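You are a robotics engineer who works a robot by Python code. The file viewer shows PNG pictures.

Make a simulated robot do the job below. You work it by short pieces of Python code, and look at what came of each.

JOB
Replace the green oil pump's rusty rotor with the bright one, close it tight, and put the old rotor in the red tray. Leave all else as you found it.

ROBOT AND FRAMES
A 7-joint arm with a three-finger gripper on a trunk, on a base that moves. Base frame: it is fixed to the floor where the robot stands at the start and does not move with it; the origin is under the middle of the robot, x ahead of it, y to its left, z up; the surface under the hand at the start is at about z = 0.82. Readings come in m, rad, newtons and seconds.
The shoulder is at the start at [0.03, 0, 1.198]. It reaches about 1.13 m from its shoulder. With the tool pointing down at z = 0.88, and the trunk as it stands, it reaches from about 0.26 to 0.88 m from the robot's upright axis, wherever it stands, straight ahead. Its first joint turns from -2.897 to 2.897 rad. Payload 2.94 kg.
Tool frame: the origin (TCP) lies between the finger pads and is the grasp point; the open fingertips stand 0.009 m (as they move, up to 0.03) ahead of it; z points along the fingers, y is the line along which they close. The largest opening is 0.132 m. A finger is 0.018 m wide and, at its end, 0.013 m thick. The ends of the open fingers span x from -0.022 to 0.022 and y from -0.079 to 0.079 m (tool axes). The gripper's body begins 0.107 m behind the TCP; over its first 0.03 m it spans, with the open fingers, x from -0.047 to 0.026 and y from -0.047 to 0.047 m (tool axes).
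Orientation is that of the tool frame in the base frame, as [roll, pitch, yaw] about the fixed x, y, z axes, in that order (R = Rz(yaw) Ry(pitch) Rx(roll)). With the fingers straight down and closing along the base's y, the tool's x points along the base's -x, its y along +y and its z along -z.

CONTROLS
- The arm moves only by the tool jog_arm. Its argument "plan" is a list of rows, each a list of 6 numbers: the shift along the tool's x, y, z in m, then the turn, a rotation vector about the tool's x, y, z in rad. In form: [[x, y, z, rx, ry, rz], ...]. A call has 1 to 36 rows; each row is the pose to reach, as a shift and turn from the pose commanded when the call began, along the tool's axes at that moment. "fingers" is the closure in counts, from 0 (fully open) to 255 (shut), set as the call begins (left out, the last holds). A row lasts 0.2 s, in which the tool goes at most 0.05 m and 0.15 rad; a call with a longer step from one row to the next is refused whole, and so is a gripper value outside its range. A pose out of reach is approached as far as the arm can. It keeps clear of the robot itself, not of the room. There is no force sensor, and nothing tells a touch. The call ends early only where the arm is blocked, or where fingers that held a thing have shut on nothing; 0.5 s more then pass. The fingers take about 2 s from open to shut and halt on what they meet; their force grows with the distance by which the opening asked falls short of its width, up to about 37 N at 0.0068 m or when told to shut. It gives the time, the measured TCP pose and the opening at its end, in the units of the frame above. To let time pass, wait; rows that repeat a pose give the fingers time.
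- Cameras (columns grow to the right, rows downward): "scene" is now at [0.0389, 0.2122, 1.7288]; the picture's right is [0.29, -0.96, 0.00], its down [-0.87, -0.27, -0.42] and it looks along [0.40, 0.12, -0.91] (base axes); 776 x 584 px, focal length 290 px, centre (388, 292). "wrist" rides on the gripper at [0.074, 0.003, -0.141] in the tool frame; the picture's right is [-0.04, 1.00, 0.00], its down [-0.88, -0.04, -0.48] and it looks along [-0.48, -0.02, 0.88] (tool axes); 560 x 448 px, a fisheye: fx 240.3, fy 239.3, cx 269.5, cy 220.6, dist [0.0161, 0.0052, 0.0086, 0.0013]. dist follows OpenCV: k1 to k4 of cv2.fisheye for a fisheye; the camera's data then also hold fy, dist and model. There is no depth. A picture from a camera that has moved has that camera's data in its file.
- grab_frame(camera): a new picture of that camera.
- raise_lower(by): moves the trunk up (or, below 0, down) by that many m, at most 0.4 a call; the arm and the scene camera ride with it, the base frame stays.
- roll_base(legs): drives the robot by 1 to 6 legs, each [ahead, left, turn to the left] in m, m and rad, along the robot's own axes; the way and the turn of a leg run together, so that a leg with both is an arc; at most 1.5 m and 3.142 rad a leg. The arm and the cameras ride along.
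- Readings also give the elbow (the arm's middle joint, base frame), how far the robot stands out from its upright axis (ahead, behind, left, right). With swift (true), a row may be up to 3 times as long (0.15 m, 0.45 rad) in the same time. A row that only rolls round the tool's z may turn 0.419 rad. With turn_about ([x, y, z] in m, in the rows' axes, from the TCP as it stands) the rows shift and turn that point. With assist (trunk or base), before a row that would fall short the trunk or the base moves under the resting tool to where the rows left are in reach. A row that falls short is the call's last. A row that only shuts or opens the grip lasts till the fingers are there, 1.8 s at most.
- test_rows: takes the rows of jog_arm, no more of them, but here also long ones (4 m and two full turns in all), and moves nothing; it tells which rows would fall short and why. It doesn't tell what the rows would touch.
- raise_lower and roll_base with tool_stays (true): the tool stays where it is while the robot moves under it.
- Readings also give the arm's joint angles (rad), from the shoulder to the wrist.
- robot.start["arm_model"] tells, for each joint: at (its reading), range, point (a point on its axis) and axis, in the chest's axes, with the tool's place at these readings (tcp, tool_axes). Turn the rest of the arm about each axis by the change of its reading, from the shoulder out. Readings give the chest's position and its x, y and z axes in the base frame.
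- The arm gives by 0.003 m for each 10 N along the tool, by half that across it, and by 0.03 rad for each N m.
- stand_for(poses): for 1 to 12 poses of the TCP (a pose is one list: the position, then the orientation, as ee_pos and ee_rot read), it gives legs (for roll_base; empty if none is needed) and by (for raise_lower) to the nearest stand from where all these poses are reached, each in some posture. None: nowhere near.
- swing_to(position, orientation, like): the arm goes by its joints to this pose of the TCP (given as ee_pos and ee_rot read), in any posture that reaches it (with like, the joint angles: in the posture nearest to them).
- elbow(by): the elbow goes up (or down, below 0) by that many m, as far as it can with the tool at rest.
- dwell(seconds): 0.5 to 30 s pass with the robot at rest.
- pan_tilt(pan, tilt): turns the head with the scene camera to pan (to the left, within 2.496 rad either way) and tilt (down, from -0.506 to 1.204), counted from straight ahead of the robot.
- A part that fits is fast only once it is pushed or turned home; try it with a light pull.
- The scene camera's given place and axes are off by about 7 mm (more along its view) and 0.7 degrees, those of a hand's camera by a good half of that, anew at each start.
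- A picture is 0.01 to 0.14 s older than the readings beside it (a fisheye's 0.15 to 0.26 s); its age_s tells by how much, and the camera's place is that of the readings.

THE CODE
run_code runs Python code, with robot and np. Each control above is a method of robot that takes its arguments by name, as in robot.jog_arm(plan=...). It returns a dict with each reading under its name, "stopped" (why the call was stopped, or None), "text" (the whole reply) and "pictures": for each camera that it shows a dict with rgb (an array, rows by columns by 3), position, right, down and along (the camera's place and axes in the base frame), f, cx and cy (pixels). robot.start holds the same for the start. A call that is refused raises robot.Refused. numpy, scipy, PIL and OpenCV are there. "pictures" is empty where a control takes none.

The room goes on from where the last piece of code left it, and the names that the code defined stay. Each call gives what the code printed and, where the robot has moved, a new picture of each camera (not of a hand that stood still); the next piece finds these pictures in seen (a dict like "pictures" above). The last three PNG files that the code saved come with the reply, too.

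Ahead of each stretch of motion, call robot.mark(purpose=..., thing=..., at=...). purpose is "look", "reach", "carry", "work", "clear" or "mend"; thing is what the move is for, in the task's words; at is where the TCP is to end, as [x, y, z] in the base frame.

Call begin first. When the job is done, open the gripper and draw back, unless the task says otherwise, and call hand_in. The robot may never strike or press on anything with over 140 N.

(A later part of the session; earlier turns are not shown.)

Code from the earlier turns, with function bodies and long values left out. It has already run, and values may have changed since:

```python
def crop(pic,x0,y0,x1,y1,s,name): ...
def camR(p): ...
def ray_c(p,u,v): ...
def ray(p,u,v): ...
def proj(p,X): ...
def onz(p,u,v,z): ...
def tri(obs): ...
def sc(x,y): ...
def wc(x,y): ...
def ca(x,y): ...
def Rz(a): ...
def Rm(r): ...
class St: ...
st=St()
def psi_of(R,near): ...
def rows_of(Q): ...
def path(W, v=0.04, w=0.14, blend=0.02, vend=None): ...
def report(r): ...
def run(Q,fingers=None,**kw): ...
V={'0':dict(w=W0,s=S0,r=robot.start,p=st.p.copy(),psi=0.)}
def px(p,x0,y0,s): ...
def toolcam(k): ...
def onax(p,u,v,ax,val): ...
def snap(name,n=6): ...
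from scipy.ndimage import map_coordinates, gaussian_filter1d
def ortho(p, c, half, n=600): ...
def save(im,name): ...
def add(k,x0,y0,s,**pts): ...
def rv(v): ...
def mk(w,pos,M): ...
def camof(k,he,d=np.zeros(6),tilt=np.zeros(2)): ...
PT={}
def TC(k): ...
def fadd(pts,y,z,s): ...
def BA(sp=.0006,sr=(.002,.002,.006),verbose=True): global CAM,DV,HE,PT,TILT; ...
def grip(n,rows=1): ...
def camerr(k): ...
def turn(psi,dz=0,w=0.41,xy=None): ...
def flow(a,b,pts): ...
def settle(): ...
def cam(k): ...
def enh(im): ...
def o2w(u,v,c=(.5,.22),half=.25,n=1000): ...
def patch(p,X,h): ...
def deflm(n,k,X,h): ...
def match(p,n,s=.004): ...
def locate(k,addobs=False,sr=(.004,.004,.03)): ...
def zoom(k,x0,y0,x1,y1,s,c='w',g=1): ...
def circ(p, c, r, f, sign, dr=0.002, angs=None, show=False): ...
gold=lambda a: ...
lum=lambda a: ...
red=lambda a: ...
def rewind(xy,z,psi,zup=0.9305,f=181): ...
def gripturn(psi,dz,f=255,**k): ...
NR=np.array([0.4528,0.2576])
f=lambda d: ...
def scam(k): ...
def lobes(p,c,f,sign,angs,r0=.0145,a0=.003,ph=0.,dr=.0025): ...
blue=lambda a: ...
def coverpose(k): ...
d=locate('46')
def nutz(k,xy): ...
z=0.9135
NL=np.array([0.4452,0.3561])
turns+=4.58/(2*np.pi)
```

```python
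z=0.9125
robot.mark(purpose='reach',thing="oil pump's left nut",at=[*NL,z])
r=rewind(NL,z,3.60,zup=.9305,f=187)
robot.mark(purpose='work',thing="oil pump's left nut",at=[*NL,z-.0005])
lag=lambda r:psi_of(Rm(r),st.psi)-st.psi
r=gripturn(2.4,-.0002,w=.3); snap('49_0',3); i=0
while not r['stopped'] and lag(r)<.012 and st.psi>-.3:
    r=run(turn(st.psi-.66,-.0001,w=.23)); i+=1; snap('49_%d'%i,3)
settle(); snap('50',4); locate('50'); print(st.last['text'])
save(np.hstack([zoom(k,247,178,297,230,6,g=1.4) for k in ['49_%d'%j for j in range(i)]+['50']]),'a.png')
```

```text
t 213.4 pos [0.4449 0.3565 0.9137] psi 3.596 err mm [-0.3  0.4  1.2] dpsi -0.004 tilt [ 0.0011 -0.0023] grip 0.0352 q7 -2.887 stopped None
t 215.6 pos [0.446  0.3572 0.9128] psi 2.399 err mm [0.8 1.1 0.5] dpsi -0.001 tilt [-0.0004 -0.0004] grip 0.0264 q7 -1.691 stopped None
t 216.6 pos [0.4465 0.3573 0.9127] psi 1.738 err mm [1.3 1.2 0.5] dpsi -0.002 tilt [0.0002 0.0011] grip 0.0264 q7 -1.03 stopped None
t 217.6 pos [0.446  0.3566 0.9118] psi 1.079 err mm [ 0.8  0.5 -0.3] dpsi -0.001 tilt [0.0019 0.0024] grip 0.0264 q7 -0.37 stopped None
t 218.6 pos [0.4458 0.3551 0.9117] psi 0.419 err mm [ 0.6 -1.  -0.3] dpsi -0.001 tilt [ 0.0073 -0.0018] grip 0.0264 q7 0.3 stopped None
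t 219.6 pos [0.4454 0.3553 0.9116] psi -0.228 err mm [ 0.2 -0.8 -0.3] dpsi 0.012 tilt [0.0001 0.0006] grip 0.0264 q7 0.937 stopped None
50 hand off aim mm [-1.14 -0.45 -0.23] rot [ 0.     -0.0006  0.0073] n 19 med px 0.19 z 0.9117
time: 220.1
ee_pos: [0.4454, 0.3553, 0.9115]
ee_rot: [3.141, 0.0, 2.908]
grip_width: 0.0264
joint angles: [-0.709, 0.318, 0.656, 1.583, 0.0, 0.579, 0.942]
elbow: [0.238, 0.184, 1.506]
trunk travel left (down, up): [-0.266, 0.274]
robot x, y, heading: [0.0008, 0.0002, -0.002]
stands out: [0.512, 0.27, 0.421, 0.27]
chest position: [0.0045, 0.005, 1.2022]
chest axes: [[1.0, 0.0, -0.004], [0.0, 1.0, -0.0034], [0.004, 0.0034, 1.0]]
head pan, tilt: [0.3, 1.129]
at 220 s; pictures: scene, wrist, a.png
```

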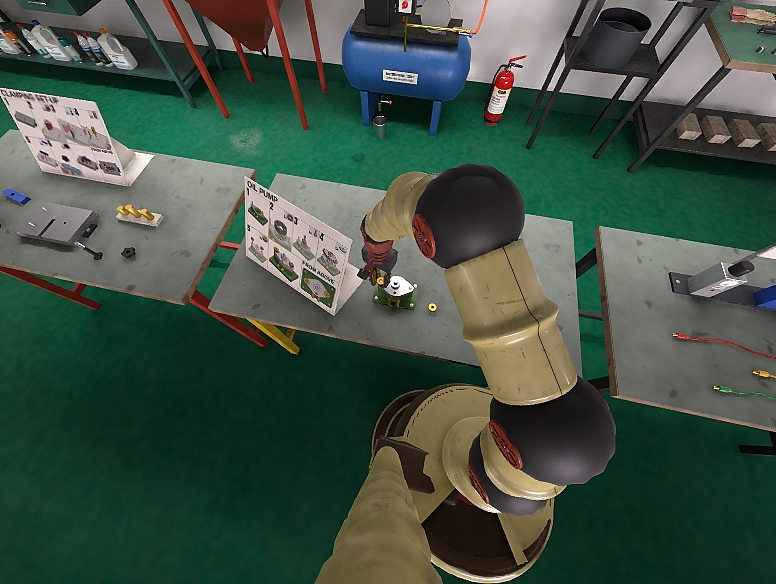

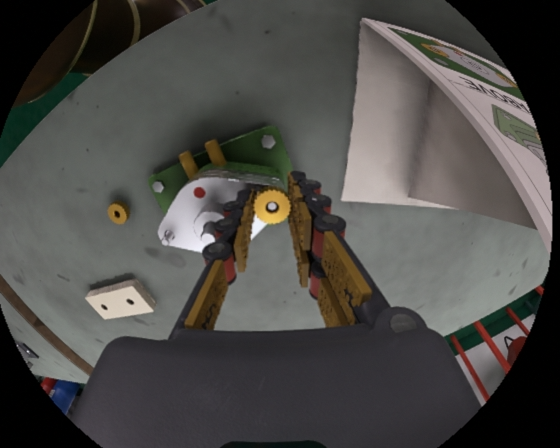

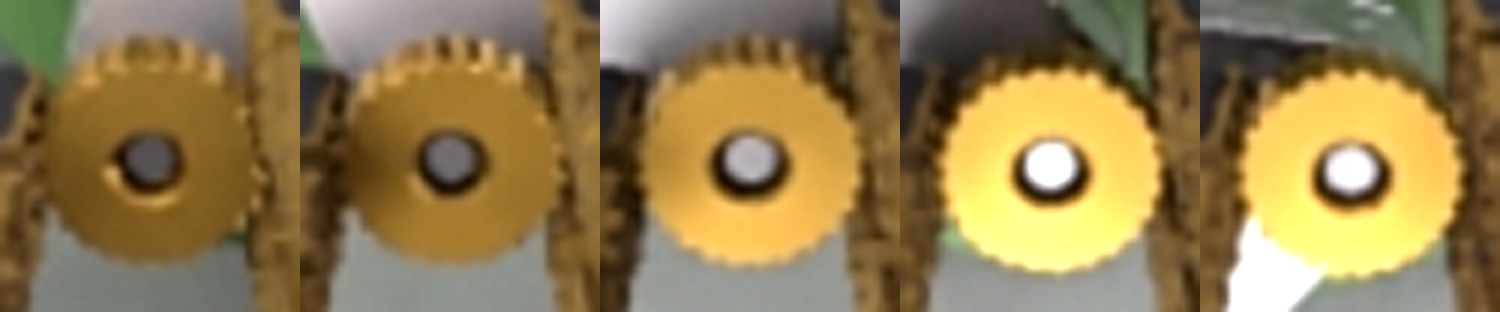

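```python
def knurl(k,name,N=None,angs=None,show=False):
    p=cam(k); c=PT[name].copy(); img=p['rgb'].astype(float); img=img[...,0]-img[...,2]
    an=np.radians(np.arange(0,360,1.)); rr=np.linspace(.0128,.0148,9)
    c2,r2=circ(p,c,.0140,lambda a:a[...,0]-a[...,2],-1,dr=.0015)
    if np.linalg.norm(c2-c)<.0012: c=c2
    X=np.stack([c[0]+np.outer(np.cos(an),rr),c[1]+np.outer(np.sin(an),rr),np.full((360,9),c[2])],-1); E=proj(p,X.reshape(-1,3)).reshape(360,9,2)
    v=map_coordinates(img,[E[...,1],E[...,0]],order=3).mean(1); v-=gaussian_filter1d(v,6,mode='wrap'); v=np.clip(v,-2*v.std(),2*v.std()); F=np.fft.rfft(v)
    n=N or 18+abs(F[18:45]).argmax(); return n,round(float(-np.angle(F[n])/n),4),round(float(abs(F[n])/np.median(abs(F[18:45]))),1)
for k in['1','5','15','47','48','50']: print(k,knurl(k,'nutL'))
r=run(turn(st.psi-.10,0,w=.1)); settle(); snap('51',4); locate('51'); print(knurl('51','nutL'))
save(np.hstack([ortho(cam(k),PT['nutL'],.02,500) for k in['5','50','51']]),'a.png')
```

```text
1 (np.int64(24), 0.0758, 12.8)
5 (np.int64(24), 0.0745, 29.2)
15 (np.int64(24), 0.069, 16.0)
47 (np.int64(25), 0.097, 10.5)
48 (np.int64(24), 0.0113, 16.6)
50 (np.int64(24), 0.1083, 28.5)
t 220.7 pos [0.4456 0.3552 0.9116] psi -0.333 err mm [ 0.4 -0.9 -0.3] dpsi 0.007 tilt [-0.0036  0.0019] grip 0.0264 q7 1.035 stopped None
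51 hand off aim mm [-0.73 -0.6  -0.3 ] rot [0.003  0.0009 0.0048] n 16 med px 0.25 z 0.9116
(np.int64(24), 0.1022, 19.5)
at 221 s; pictures: scene, wrist, a.png
```

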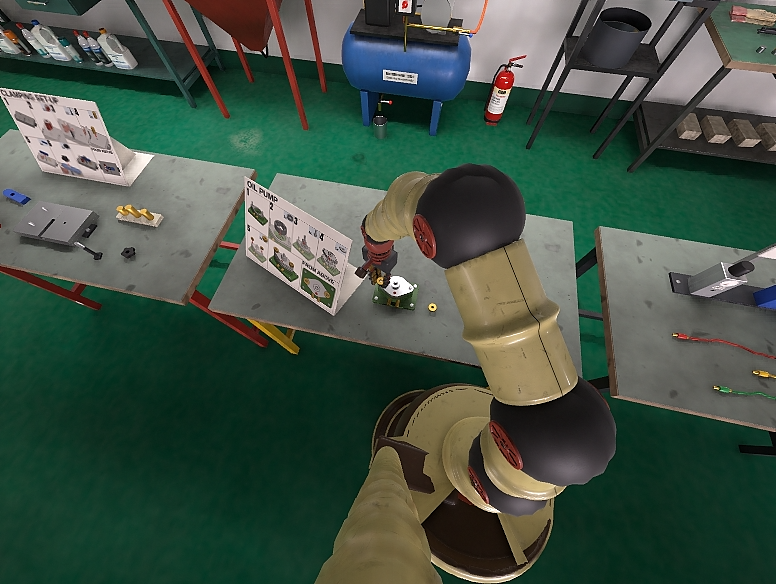

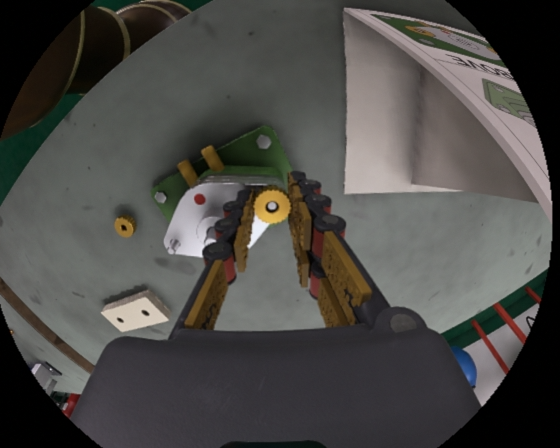

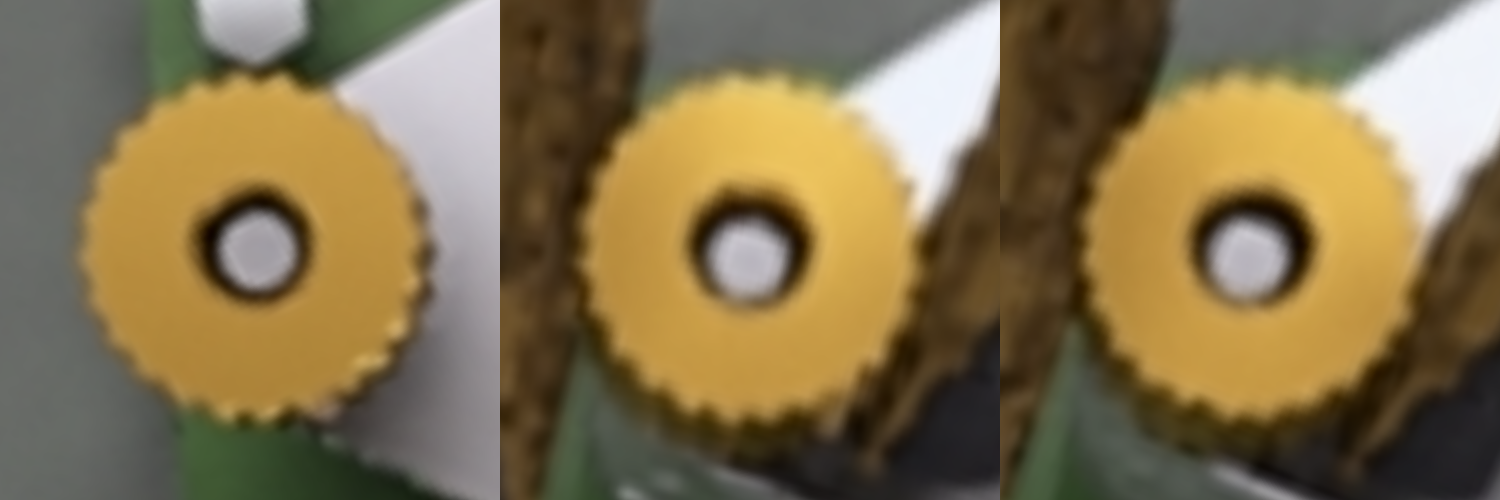

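```python
for j in range(5):
    k='49_%d'%j; best=None
    DV[k]=np.array([0,0,0,0,0,.04]); locate(k,sr=(.004,.004,.2)); locate(k,sr=(.004,.004,.2)); kn=knurl(k,'nutL',24); a=V[k]['psi']+DV[k][5]
    print('   psi %.3f'%a,kn,'in hand %.3f'%((kn[1]-a)%(2*np.pi/24)))
```

```text
49_0 hand off aim mm [-0.45 -0.16 -0.78] rot [ 0.0004 -0.0005  0.0613] n 13 med px 0.12 z 0.9115
49_0 hand off aim mm [-0.46 -0.14 -0.81] rot [ 0.0003 -0.0006  0.0613] n 13 med px 0.12 z 0.9115
   psi 2.461 (24, -0.0692, 5.1) in hand 0.087
49_1 hand off aim mm [-0.29 -0.12 -0.52] rot [ 0.0005 -0.0016  0.0651] n 11 med px 0.17 z 0.9117
49_1 hand off aim mm [-0.3  -0.11 -0.54] rot [ 0.0004 -0.0017  0.0651] n 11 med px 0.18 z 0.9117
   psi 1.805 (24, 0.0843, 6.1) in hand 0.112
49_2 hand off aim mm [ 0.43 -0.35 -0.45] rot [-0.     -0.0001  0.1034] n 2 med px 0.00 z 0.9117
49_2 hand off aim mm [ 0.22 -0.01 -0.56] rot [-0.0009 -0.0018  0.1055] n 13 med px 0.23 z 0.9115
   psi 1.186 (24, -0.0407, 12.4) in hand 0.083
49_3 hand off aim mm [-0.58 -0.65 -0.74] rot [ 0.0004 -0.0055  0.0326] n 15 med px 0.20 z 0.9113
49_3 hand off aim mm [-0.58 -0.65 -0.74] rot [ 0.0004 -0.0055  0.0326] n 15 med px 0.20 z 0.9113
   psi 0.453 (24, -0.0013, 20.4) in hand 0.070
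49_4 hand off aim mm [-1.34 -0.61 -0.05] rot [ 0.003  -0.0021  0.0323] n 19 med px 0.21 z 0.9119
49_4 hand off aim mm [-1.34 -0.61 -0.05] rot [ 0.003  -0.0021  0.0323] n 19 med px 0.21 z 0.9119
   psi -0.208 (24, 0.1143, 23.1) in hand 0.060
at 221 s; pictures: none, as the robot has not moved
```

```python
r=run(turn(st.psi-.39,0,w=.2)); settle(); snap('52',4); locate('52'); print(knurl('52','nutL',24))
save(np.hstack([ortho(cam(k),PT['nutL'],.02,500) for k in['15','51','52']]),'a.png')
```

```text
t 222.0 pos [0.4453 0.3556 0.9124] psi -0.719 err mm [ 0.1 -0.5  0.5] dpsi 0.011 tilt [0.0017 0.002 ] grip 0.0267 q7 1.422 stopped None
52 hand off aim mm [-1.02 -0.24 -0.38] rot [ 0.0038 -0.0004  0.0081] n 11 med px 0.15 z 0.9115
(24, 0.0913, 21.9)
at 222 s; pictures: scene, wrist, a.png
```

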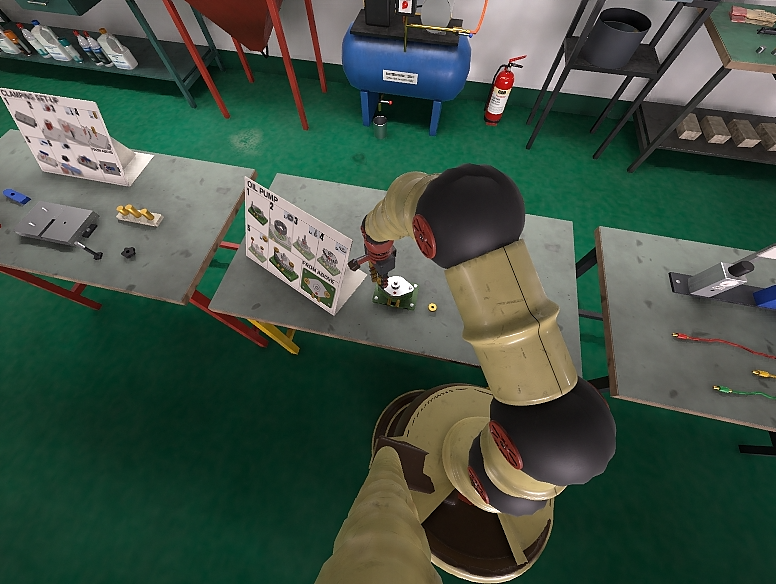

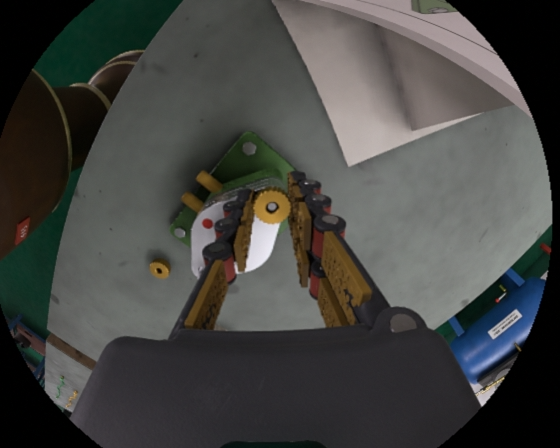

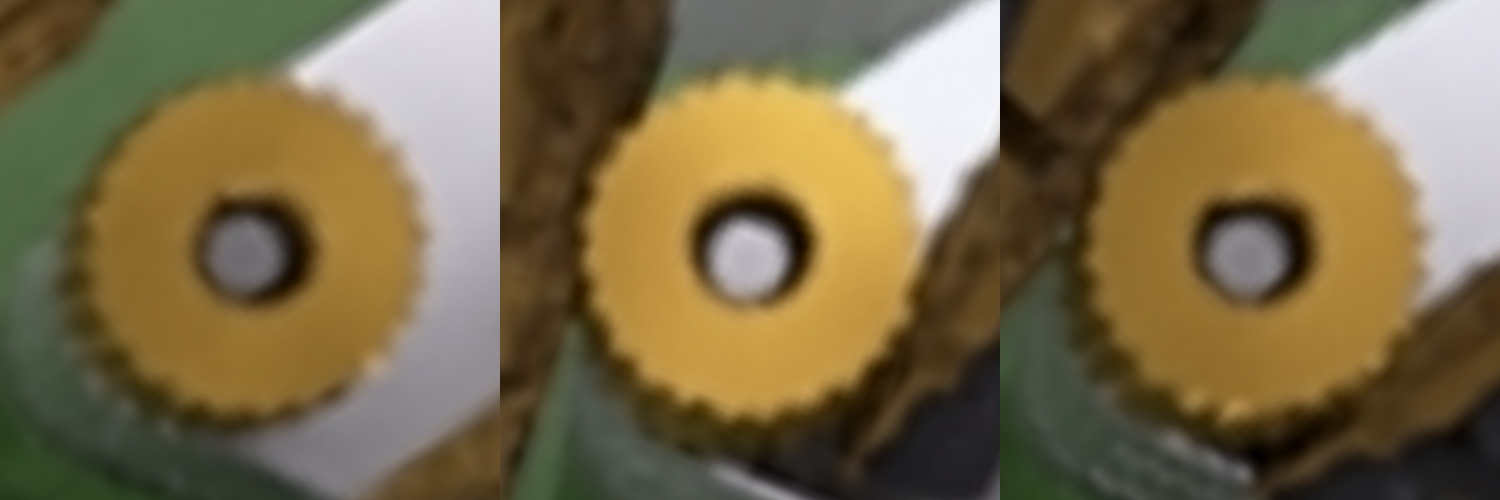

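```python
robot.mark(purpose='clear',thing="oil pump's left nut",at=list(st.p))
grip(178)
PR2=np.array([0.4299,0.1693])
robot.mark(purpose='reach',thing="oil pump's right nut",at=[*PR2,0.8493])
run(path([[*NL,0.96,-0.35],[0.433,0.19,0.955,1.3],[*PR2,0.885,1.85],[*PR2,0.8493,2.05]],blend=.015,vend=.001)); settle(); snap('53',4); locate('53')
save(np.hstack([zoom(k,237,168,307,240,7,g=1.4) for k in ['13','14','53']]),'a.png')
```

```text
t 223.5 pos [0.4443 0.3559 0.9121] psi -0.734 err mm [-0.9 -0.2  0.2] dpsi -0.004 tilt [-0.0004  0.0025] grip 0.0401 q7 1.435 stopped None
t 228.3 pos [0.4302 0.1685 0.8495] psi 2.051 err mm [ 0.3 -0.8  0.2] dpsi 0.001 tilt [0.0022 0.0057] grip 0.0401 q7 -1.67 stopped None
53 hand off aim mm [-0.12 -2.48 -0.21] rot [0.0039 0.0009 0.0004] n 11 med px 0.16 z 0.8491
at 229 s; pictures: scene, wrist, a.png
```

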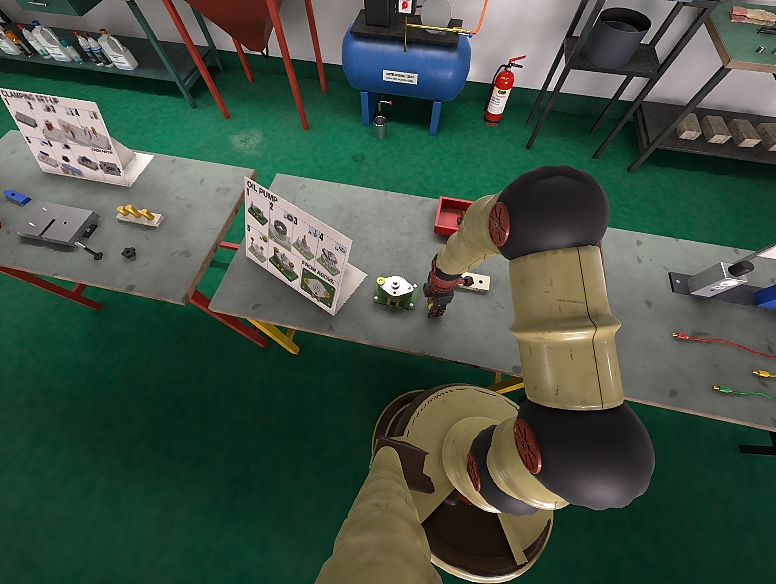

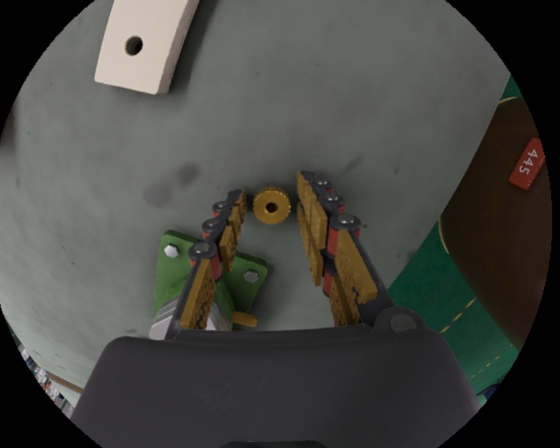

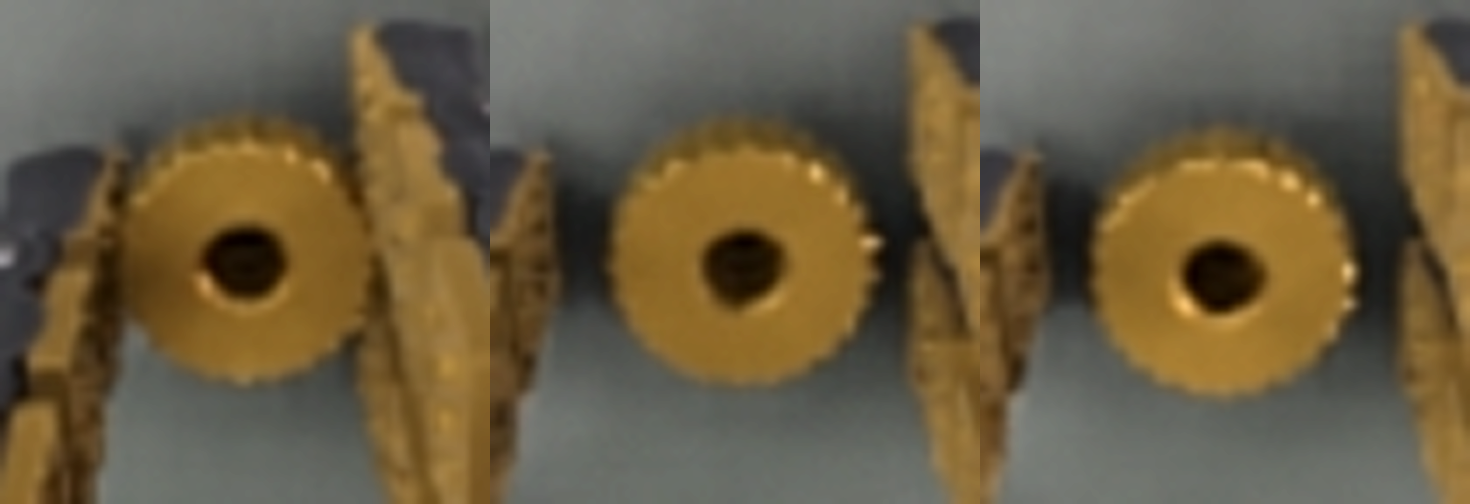

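```python
PR2=PR2+[-.0005,.0011]
run([[*PR2,0.8493,2.05]],fingers=255)
if st.last['grip_width']>.0275: grip(255)
robot.mark(purpose='carry',thing="oil pump's right nut",at=[*NR,0.917])
A=np.array([0.4531,0.2581])
run(path([[*PR2,0.925,2.55],[0.44,0.21,0.955,3.0],[*A,0.955,3.4],[*A,0.931,3.5]],blend=.012,vend=.001)); settle(); snap('54',4); locate('54',True)
save(np.hstack([zoom(k,237,168,307,240,7,g=1.4) for k in ['6','10','54']]),'a.png')
for k in['6','10','54']: print(k,V[k]['p']+DV[k][:3],DV[k][3:])
locate('12'); save(np.hstack([ortho(cam(k),PT['nutL'],.025,500) for k in['12','54']]),'b.png')
```

```text
t 229.6 pos [0.4296 0.1692 0.849 ] psi 2.051 err mm [ 0.2 -1.2 -0.3] dpsi 0.001 tilt [-0.0008  0.0007] grip 0.0267 q7 -1.658 stopped None
t 232.5 pos [0.4523 0.2573 0.9312] psi 3.498 err mm [-0.8 -0.8  0.2] dpsi -0.002 tilt [0.0026 0.0016] grip 0.0264 q7 -2.953 stopped None
54 hand off aim mm [-0.87  0.33  0.35] rot [ 0.0002 -0.0011 -0.0027] n 16 med px 0.08 z 0.9314
6 [0.4527 0.2576 0.9141] [0.0018 0.0002 0.0001]
10 [0.4525 0.2574 0.918 ] [-0.0007  0.0005 -0.0006]
54 [0.4522 0.2584 0.9314] [ 0.0002 -0.0011 -0.0027]
12 hand off aim mm [-0.13 -0.8   0.25] rot [-0.0005 -0.0035 -0.0041] n 16 med px 0.11 z 0.9226
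at 233 s; pictures: scene, wrist, a.png, b.png
```

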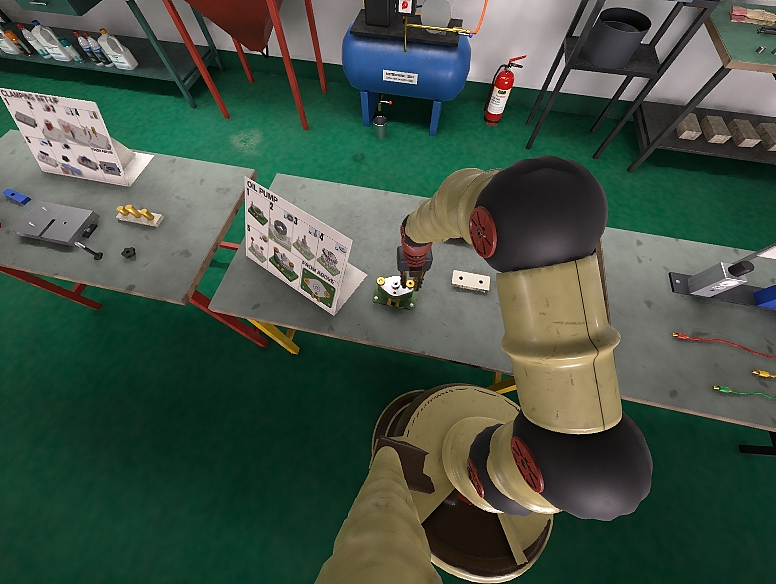

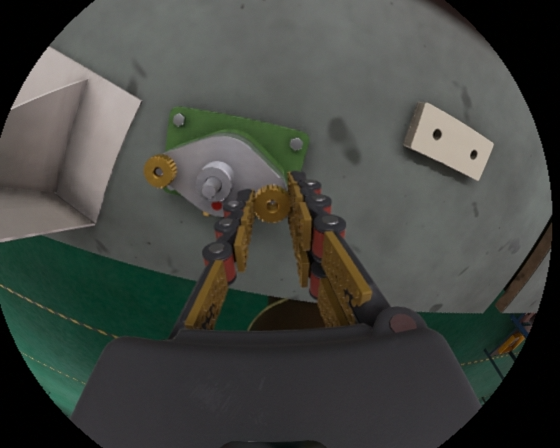

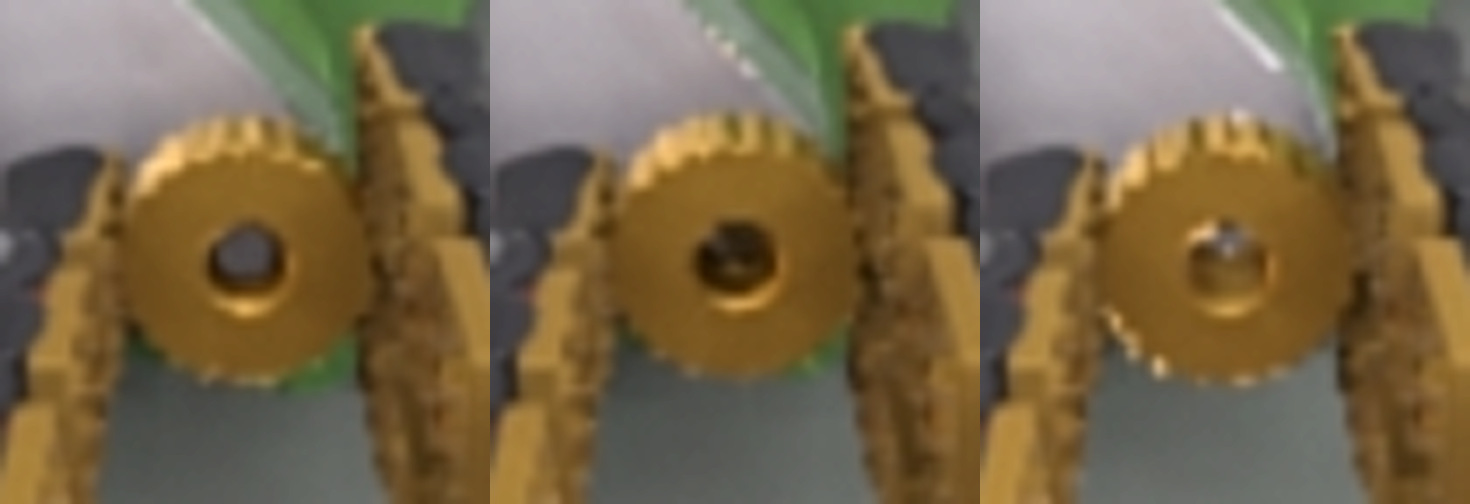

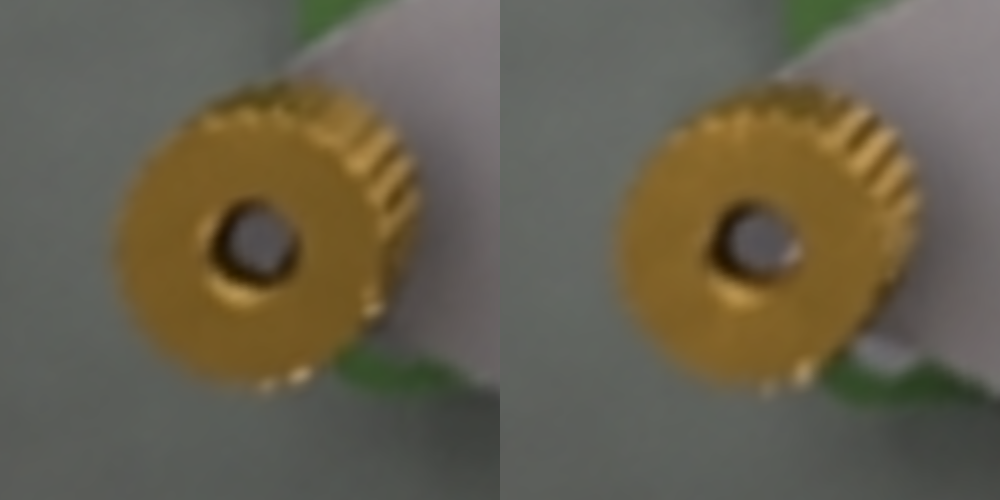

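```python
A=np.array([0.4533,0.2575])
run([[*A,z,3.5] for z in(0.928,0.925,0.922,0.919,0.9165)]); settle(); snap('55',4); d=locate('55'); print(V['55']['p']+d[:3])
NR=np.array([0.4528,0.2576])
if V['55']['p'][2]+d[2]<0.9195:
    robot.mark(purpose='work',thing="oil pump's right nut",at=[*NR,0.914])
    run(turn(-2.40,-.0025,xy=NR))
    run([[*NR,0.9195,-2.40]]); settle(); snap('56',4); d=locate('56')
    save(np.hstack([zoom(k,237,168,307,240,7,g=1.4) for k in ['54','55','56']]),'a.png')
```

```text
t 234.2 pos [0.4523 0.2571 0.9171] psi 3.496 err mm [-1.  -0.4  0.6] dpsi -0.004 tilt [ 0.0011 -0.0002] grip 0.0264 q7 -2.953 stopped None
55 hand off aim mm [-1.02 -0.14  0.2 ] rot [-0.0003  0.0003 -0.0032] n 16 med px 0.08 z 0.9167
[0.4523 0.2574 0.9167]
t 238.2 pos [0.4528 0.2578 0.9166] psi -2.403 err mm [0.  0.2 2.6] dpsi -0.003 tilt [0.0041 0.0029] grip 0.0264 q7 2.946 stopped None
t 238.6 pos [0.4528 0.2579 0.9166] psi -2.410 err mm [ 0.   0.3 -2.9] dpsi -0.010 tilt [0.0011 0.0018] grip 0.0264 q7 2.955 stopped None
56 hand off aim mm [-0.48 -0.19 -3.91] rot [-0.0002 -0.0025 -0.0077] n 18 med px 0.10 z 0.9156
at 239 s; pictures: scene, wrist, a.png
```

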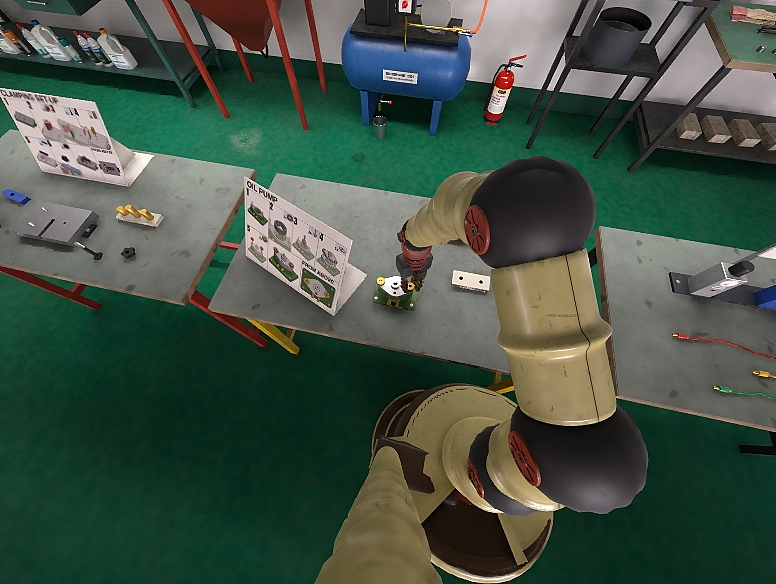

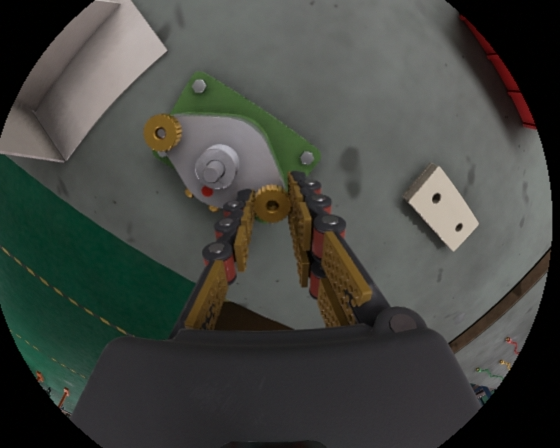

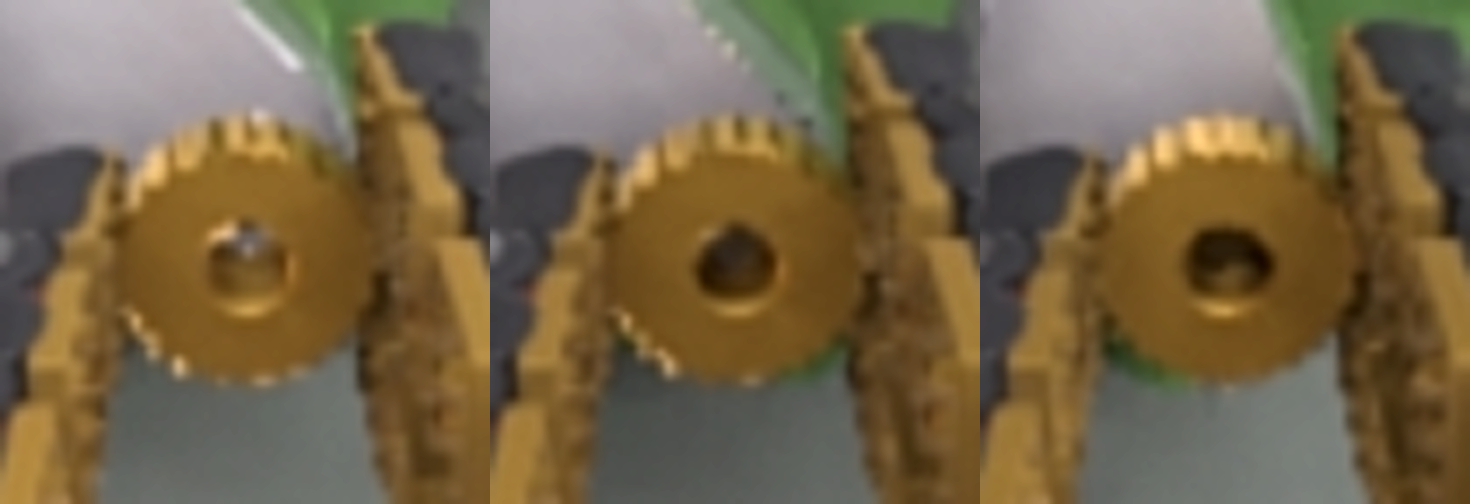

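```python
turns=5.9/(2*np.pi)
for i in range(3):
    z=0.9166-turns*0.00125
    robot.mark(purpose='reach',thing="oil pump's right nut",at=[*NR,z])
    r=rewind(NR,z,3.50,zup=.9315,f=183)
    if r['stopped']: break
    robot.mark(purpose='work',thing="oil pump's right nut",at=[*NR,z-.0012])
    r=gripturn(-2.40,-.0012); turns+=5.9/(2*np.pi); print('turns',turns)
    if r['stopped'] or lag(r)>.008: break
settle(); snap('57',4); locate('57'); print(knurl('57','nutR',24),knurl('4','nutR',24),nutz('57',PT['nutR']),nutz('4',PT['nutR']))
save(np.hstack([zoom(k,237,168,307,240,7,g=1.3) for k in ['4','56','57']]),'a.png')
```

```text
t 244.1 pos [0.4526 0.2577 0.9148] psi 3.501 err mm [-0.2  0.1 -0.6] dpsi 0.001 tilt [0.0041 0.0032] grip 0.0373 q7 -2.96 stopped None
t 248.7 pos [0.4523 0.2579 0.9144] psi -2.399 err mm [-0.5  0.3  0.2] dpsi 0.001 tilt [0.0032 0.0024] grip 0.0263 q7 2.941 stopped None
turns 1.878028328484365
t 253.5 pos [0.4525 0.2579 0.9135] psi 3.497 err mm [-0.3  0.3 -0.8] dpsi -0.003 tilt [-0.0013 -0.0022] grip 0.0369 q7 -2.946 stopped None
t 257.8 pos [0.4519 0.2569 0.9135] psi -2.402 err mm [-0.9 -0.7  0.4] dpsi -0.002 tilt [0.0033 0.0008] grip 0.0263 q7 2.95 stopped None
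turns 2.8170424927265474
t 262.5 pos [0.4517 0.2566 0.9132] psi 3.493 err mm [-1.1 -1.   0.1] dpsi -0.007 tilt [-0.0015  0.0012] grip 0.0373 q7 -2.953 stopped None
t 267.0 pos [0.4511 0.2573 0.9135] psi -2.403 err mm [-1.7 -0.3  1.6] dpsi -0.003 tilt [0.0003 0.0011] grip 0.0266 q7 2.951 stopped None
turns 3.75605665696873
57 hand off aim mm [-0.65 -0.28  0.08] rot [-0.0023 -0.0005 -0.003 ] n 17 med px 0.08 z 0.9120
(24, 0.077, 4.4) (24, 0.0824, 3.5) 0.8930364715772803 0.8926923505934292
at 267 s; pictures: scene, wrist, a.png
```

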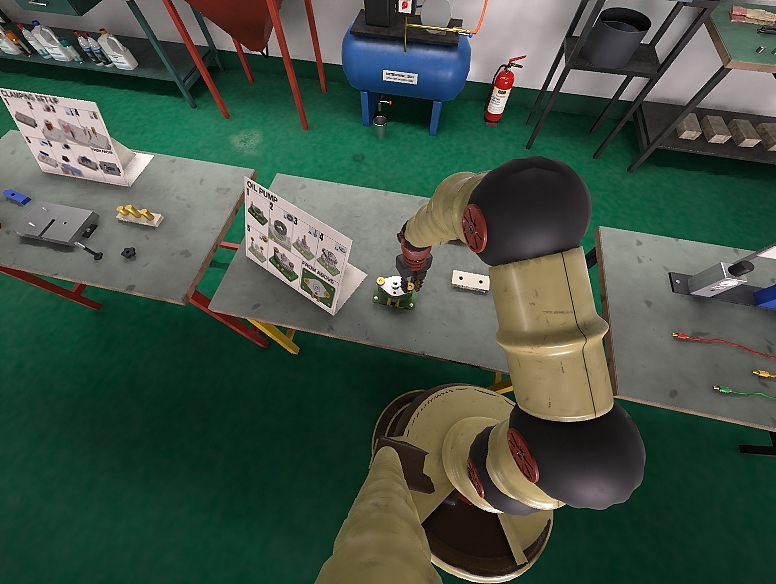

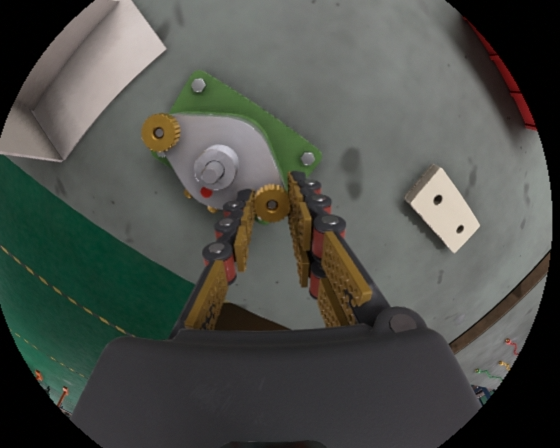

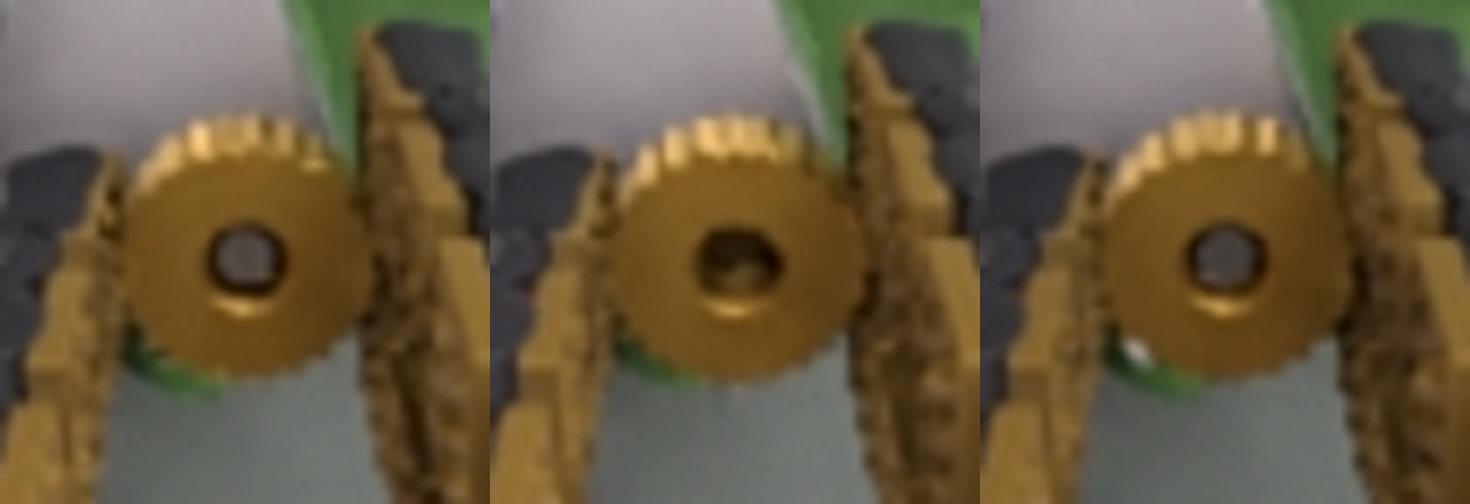

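```python
z=0.9122
robot.mark(purpose='reach',thing="oil pump's right nut",at=[*NR,z])
r=rewind(NR,z,2.9,zup=.9305,f=183)
robot.mark(purpose='work',thing="oil pump's right nut",at=[*NR,z-.0006])
r=gripturn(-0.3,-.0006,w=.3)
while not r['stopped'] and lag(r)<.006 and st.psi>-1.5:
    r=run(turn(st.psi-.66,-.0001,w=.23))
settle(); snap('58',4); locate('58'); print(knurl('58','nutR',24))
```

```text
t 271.8 pos [0.4508 0.257  0.9136] psi 2.896 err mm [-2.  -0.6  1.4] dpsi -0.004 tilt [-0.0008  0.0008] grip 0.0365 q7 -2.351 stopped None
t 275.5 pos [0.4511 0.2573 0.913 ] psi -0.299 err mm [-1.7 -0.3  1.4] dpsi 0.001 tilt [-0.0011 -0.0003] grip 0.0264 q7 0.843 stopped None
t 276.4 pos [0.4532 0.2592 0.9129] psi -0.957 err mm [0.4 1.6 1.4] dpsi 0.003 tilt [-0.      0.0098] grip 0.0268 q7 1.484 stopped None
t 277.4 pos [0.4524 0.257  0.9121] psi -1.613 err mm [-0.4 -0.6  0.7] dpsi 0.007 tilt [-0.0022  0.0091] grip 0.0263 q7 2.136 stopped None
58 hand off aim mm [-0.35  0.09  0.01] rot [0.0012 0.0002 0.0029] n 13 med px 0.12 z 0.9114
(24, -0.0065, 5.6)
at 278 s; pictures: scene, wrist
```

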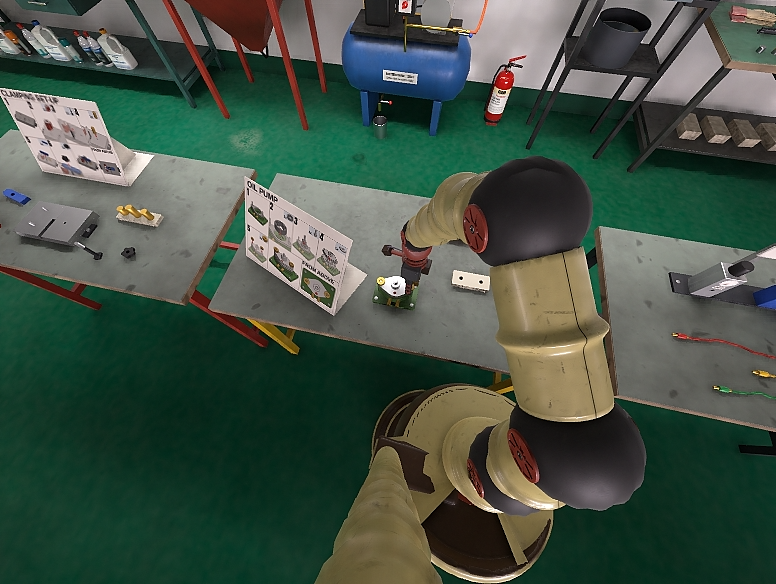

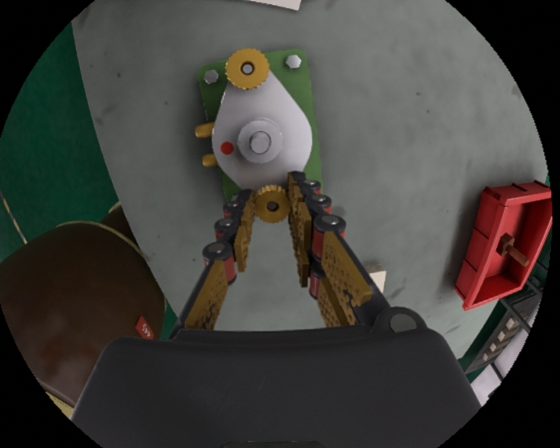

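```python
r=run(turn(st.psi-.12,0,w=.13)); settle(); snap('59',5); locate('59'); print(knurl('58','nutR',24),knurl('59','nutR',24),'left',knurl('58','nutL',24),knurl('59','nutL',24))
save(np.hstack([np.clip(ortho(cam(k),PT['nutR'],.02,500)*1.4,0,255).astype(np.uint8) for k in['3','58','59']]),'a.png')
print([round(nutz(k,PT['nutR']),4) for k in['3','4','5','57','58','59']])
```

```text
t 278.6 pos [0.4524 0.2569 0.9122] psi -1.735 err mm [-0.4 -0.7  0.8] dpsi 0.005 tilt [0.0012 0.0038] grip 0.0263 q7 2.272 stopped None
59 hand off aim mm [-0.31 -0.13  0.02] rot [ 0.0026 -0.0001  0.0027] n 10 med px 0.11 z 0.9114
(24, -0.0065, 5.6) (24, -0.0157, 2.3) left (24, 0.0862, 43.2) (24, 0.0872, 22.7)
[np.float64(0.8927), np.float64(0.8927), np.float64(0.8938), np.float64(0.893), np.float64(0.8927), np.float64(0.8924)]
at 279 s; pictures: scene, wrist, a.png
```

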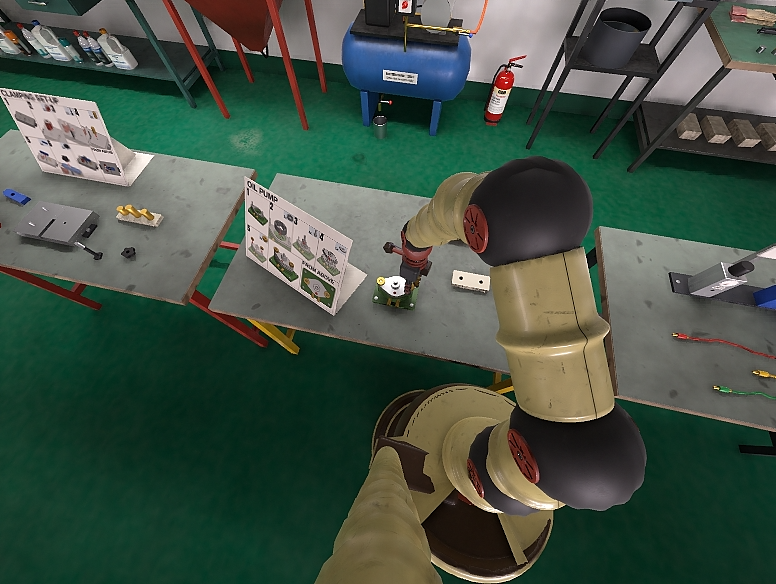

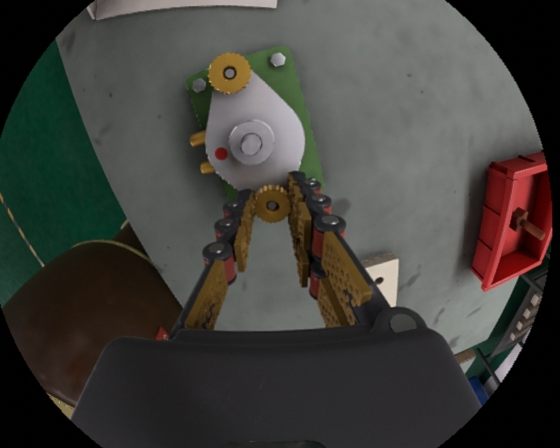

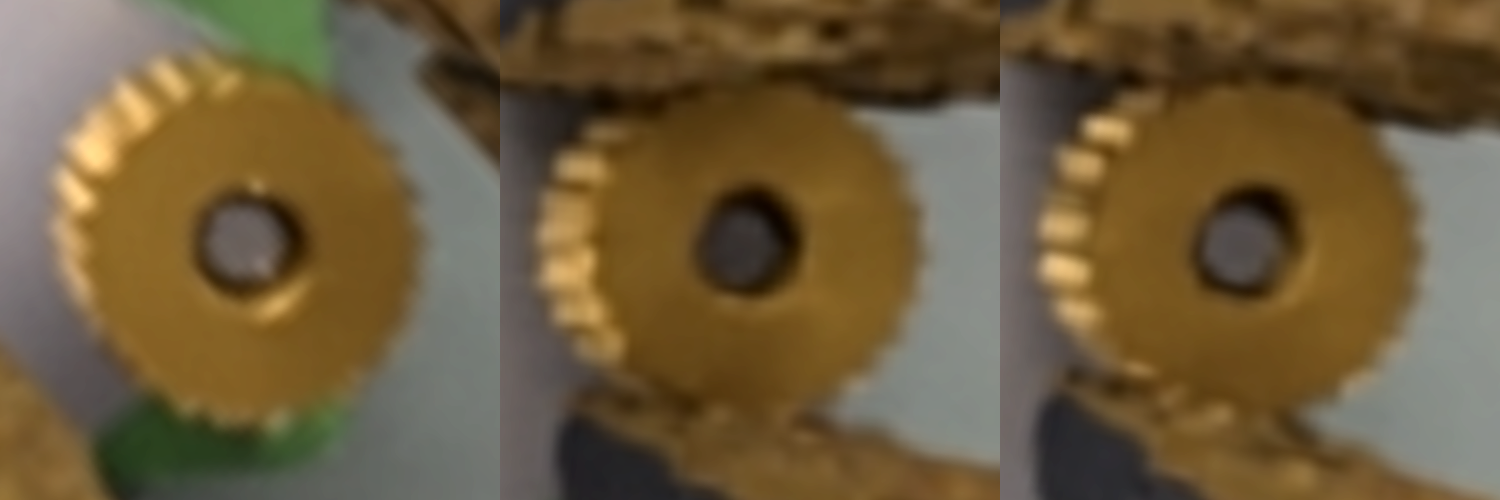

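```python
robot.mark(purpose='clear',thing="oil pump's right nut",at=[0.49,0.18,1.02])
grip(172)
run(path([[*NR,0.965,-1.70],[0.49,0.18,1.02,-1.2]],blend=.025),fingers=0); settle(); snap('60',5); locate('60')
save(np.hstack([ortho(cam(k),[.4487,.3065,.895],.08,640) for k in['1','60']]),'a.png')
crop(V['60']['s'],230,160,520,330,4.5,'b.png')
print(st.last['grip_width'])
for n in['nutL','nutR']: print(n,circ(cam('60'),PT[n],.0142,gold,-1)[0],PT[n])
for n in['card','hole','kFR','bFL','bNR']:
    u=match(cam('60'),n); print(n,None if u is None else u-proj(cam('60'),PT[n])[0])
```

```text
t 280.0 pos [0.4524 0.2565 0.9119] psi -1.748 err mm [-0.4 -1.1  0.5] dpsi -0.008 tilt [-0.0012  0.0022] grip 0.0432 q7 2.279 stopped None
t 282.0 pos [0.4889 0.1802 1.0211] psi -1.205 err mm [-1.1  0.2  1.1] dpsi -0.005 tilt [0.0021 0.0019] grip 0.1319 q7 1.573 stopped None
60 hand off aim mm [-1.61 -0.1   0.99] rot [-0.0011 -0.0014 -0.0033] n 20 med px 0.11 z 1.0210
0.1319
nutL [0.4454 0.3545 0.895 ] [0.445  0.3556 0.895 ]
nutR [0.4521 0.2566 0.8948] [0.4524 0.2573 0.8948]
card None
hole [ 0.0876 -0.0786]
kFR [-0.0302  0.0696]
bFL [ 0.0875 -0.0294]
bNR [ 0.3437 -0.0501]
at 283 s; pictures: scene, wrist, a.png, b.png
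```

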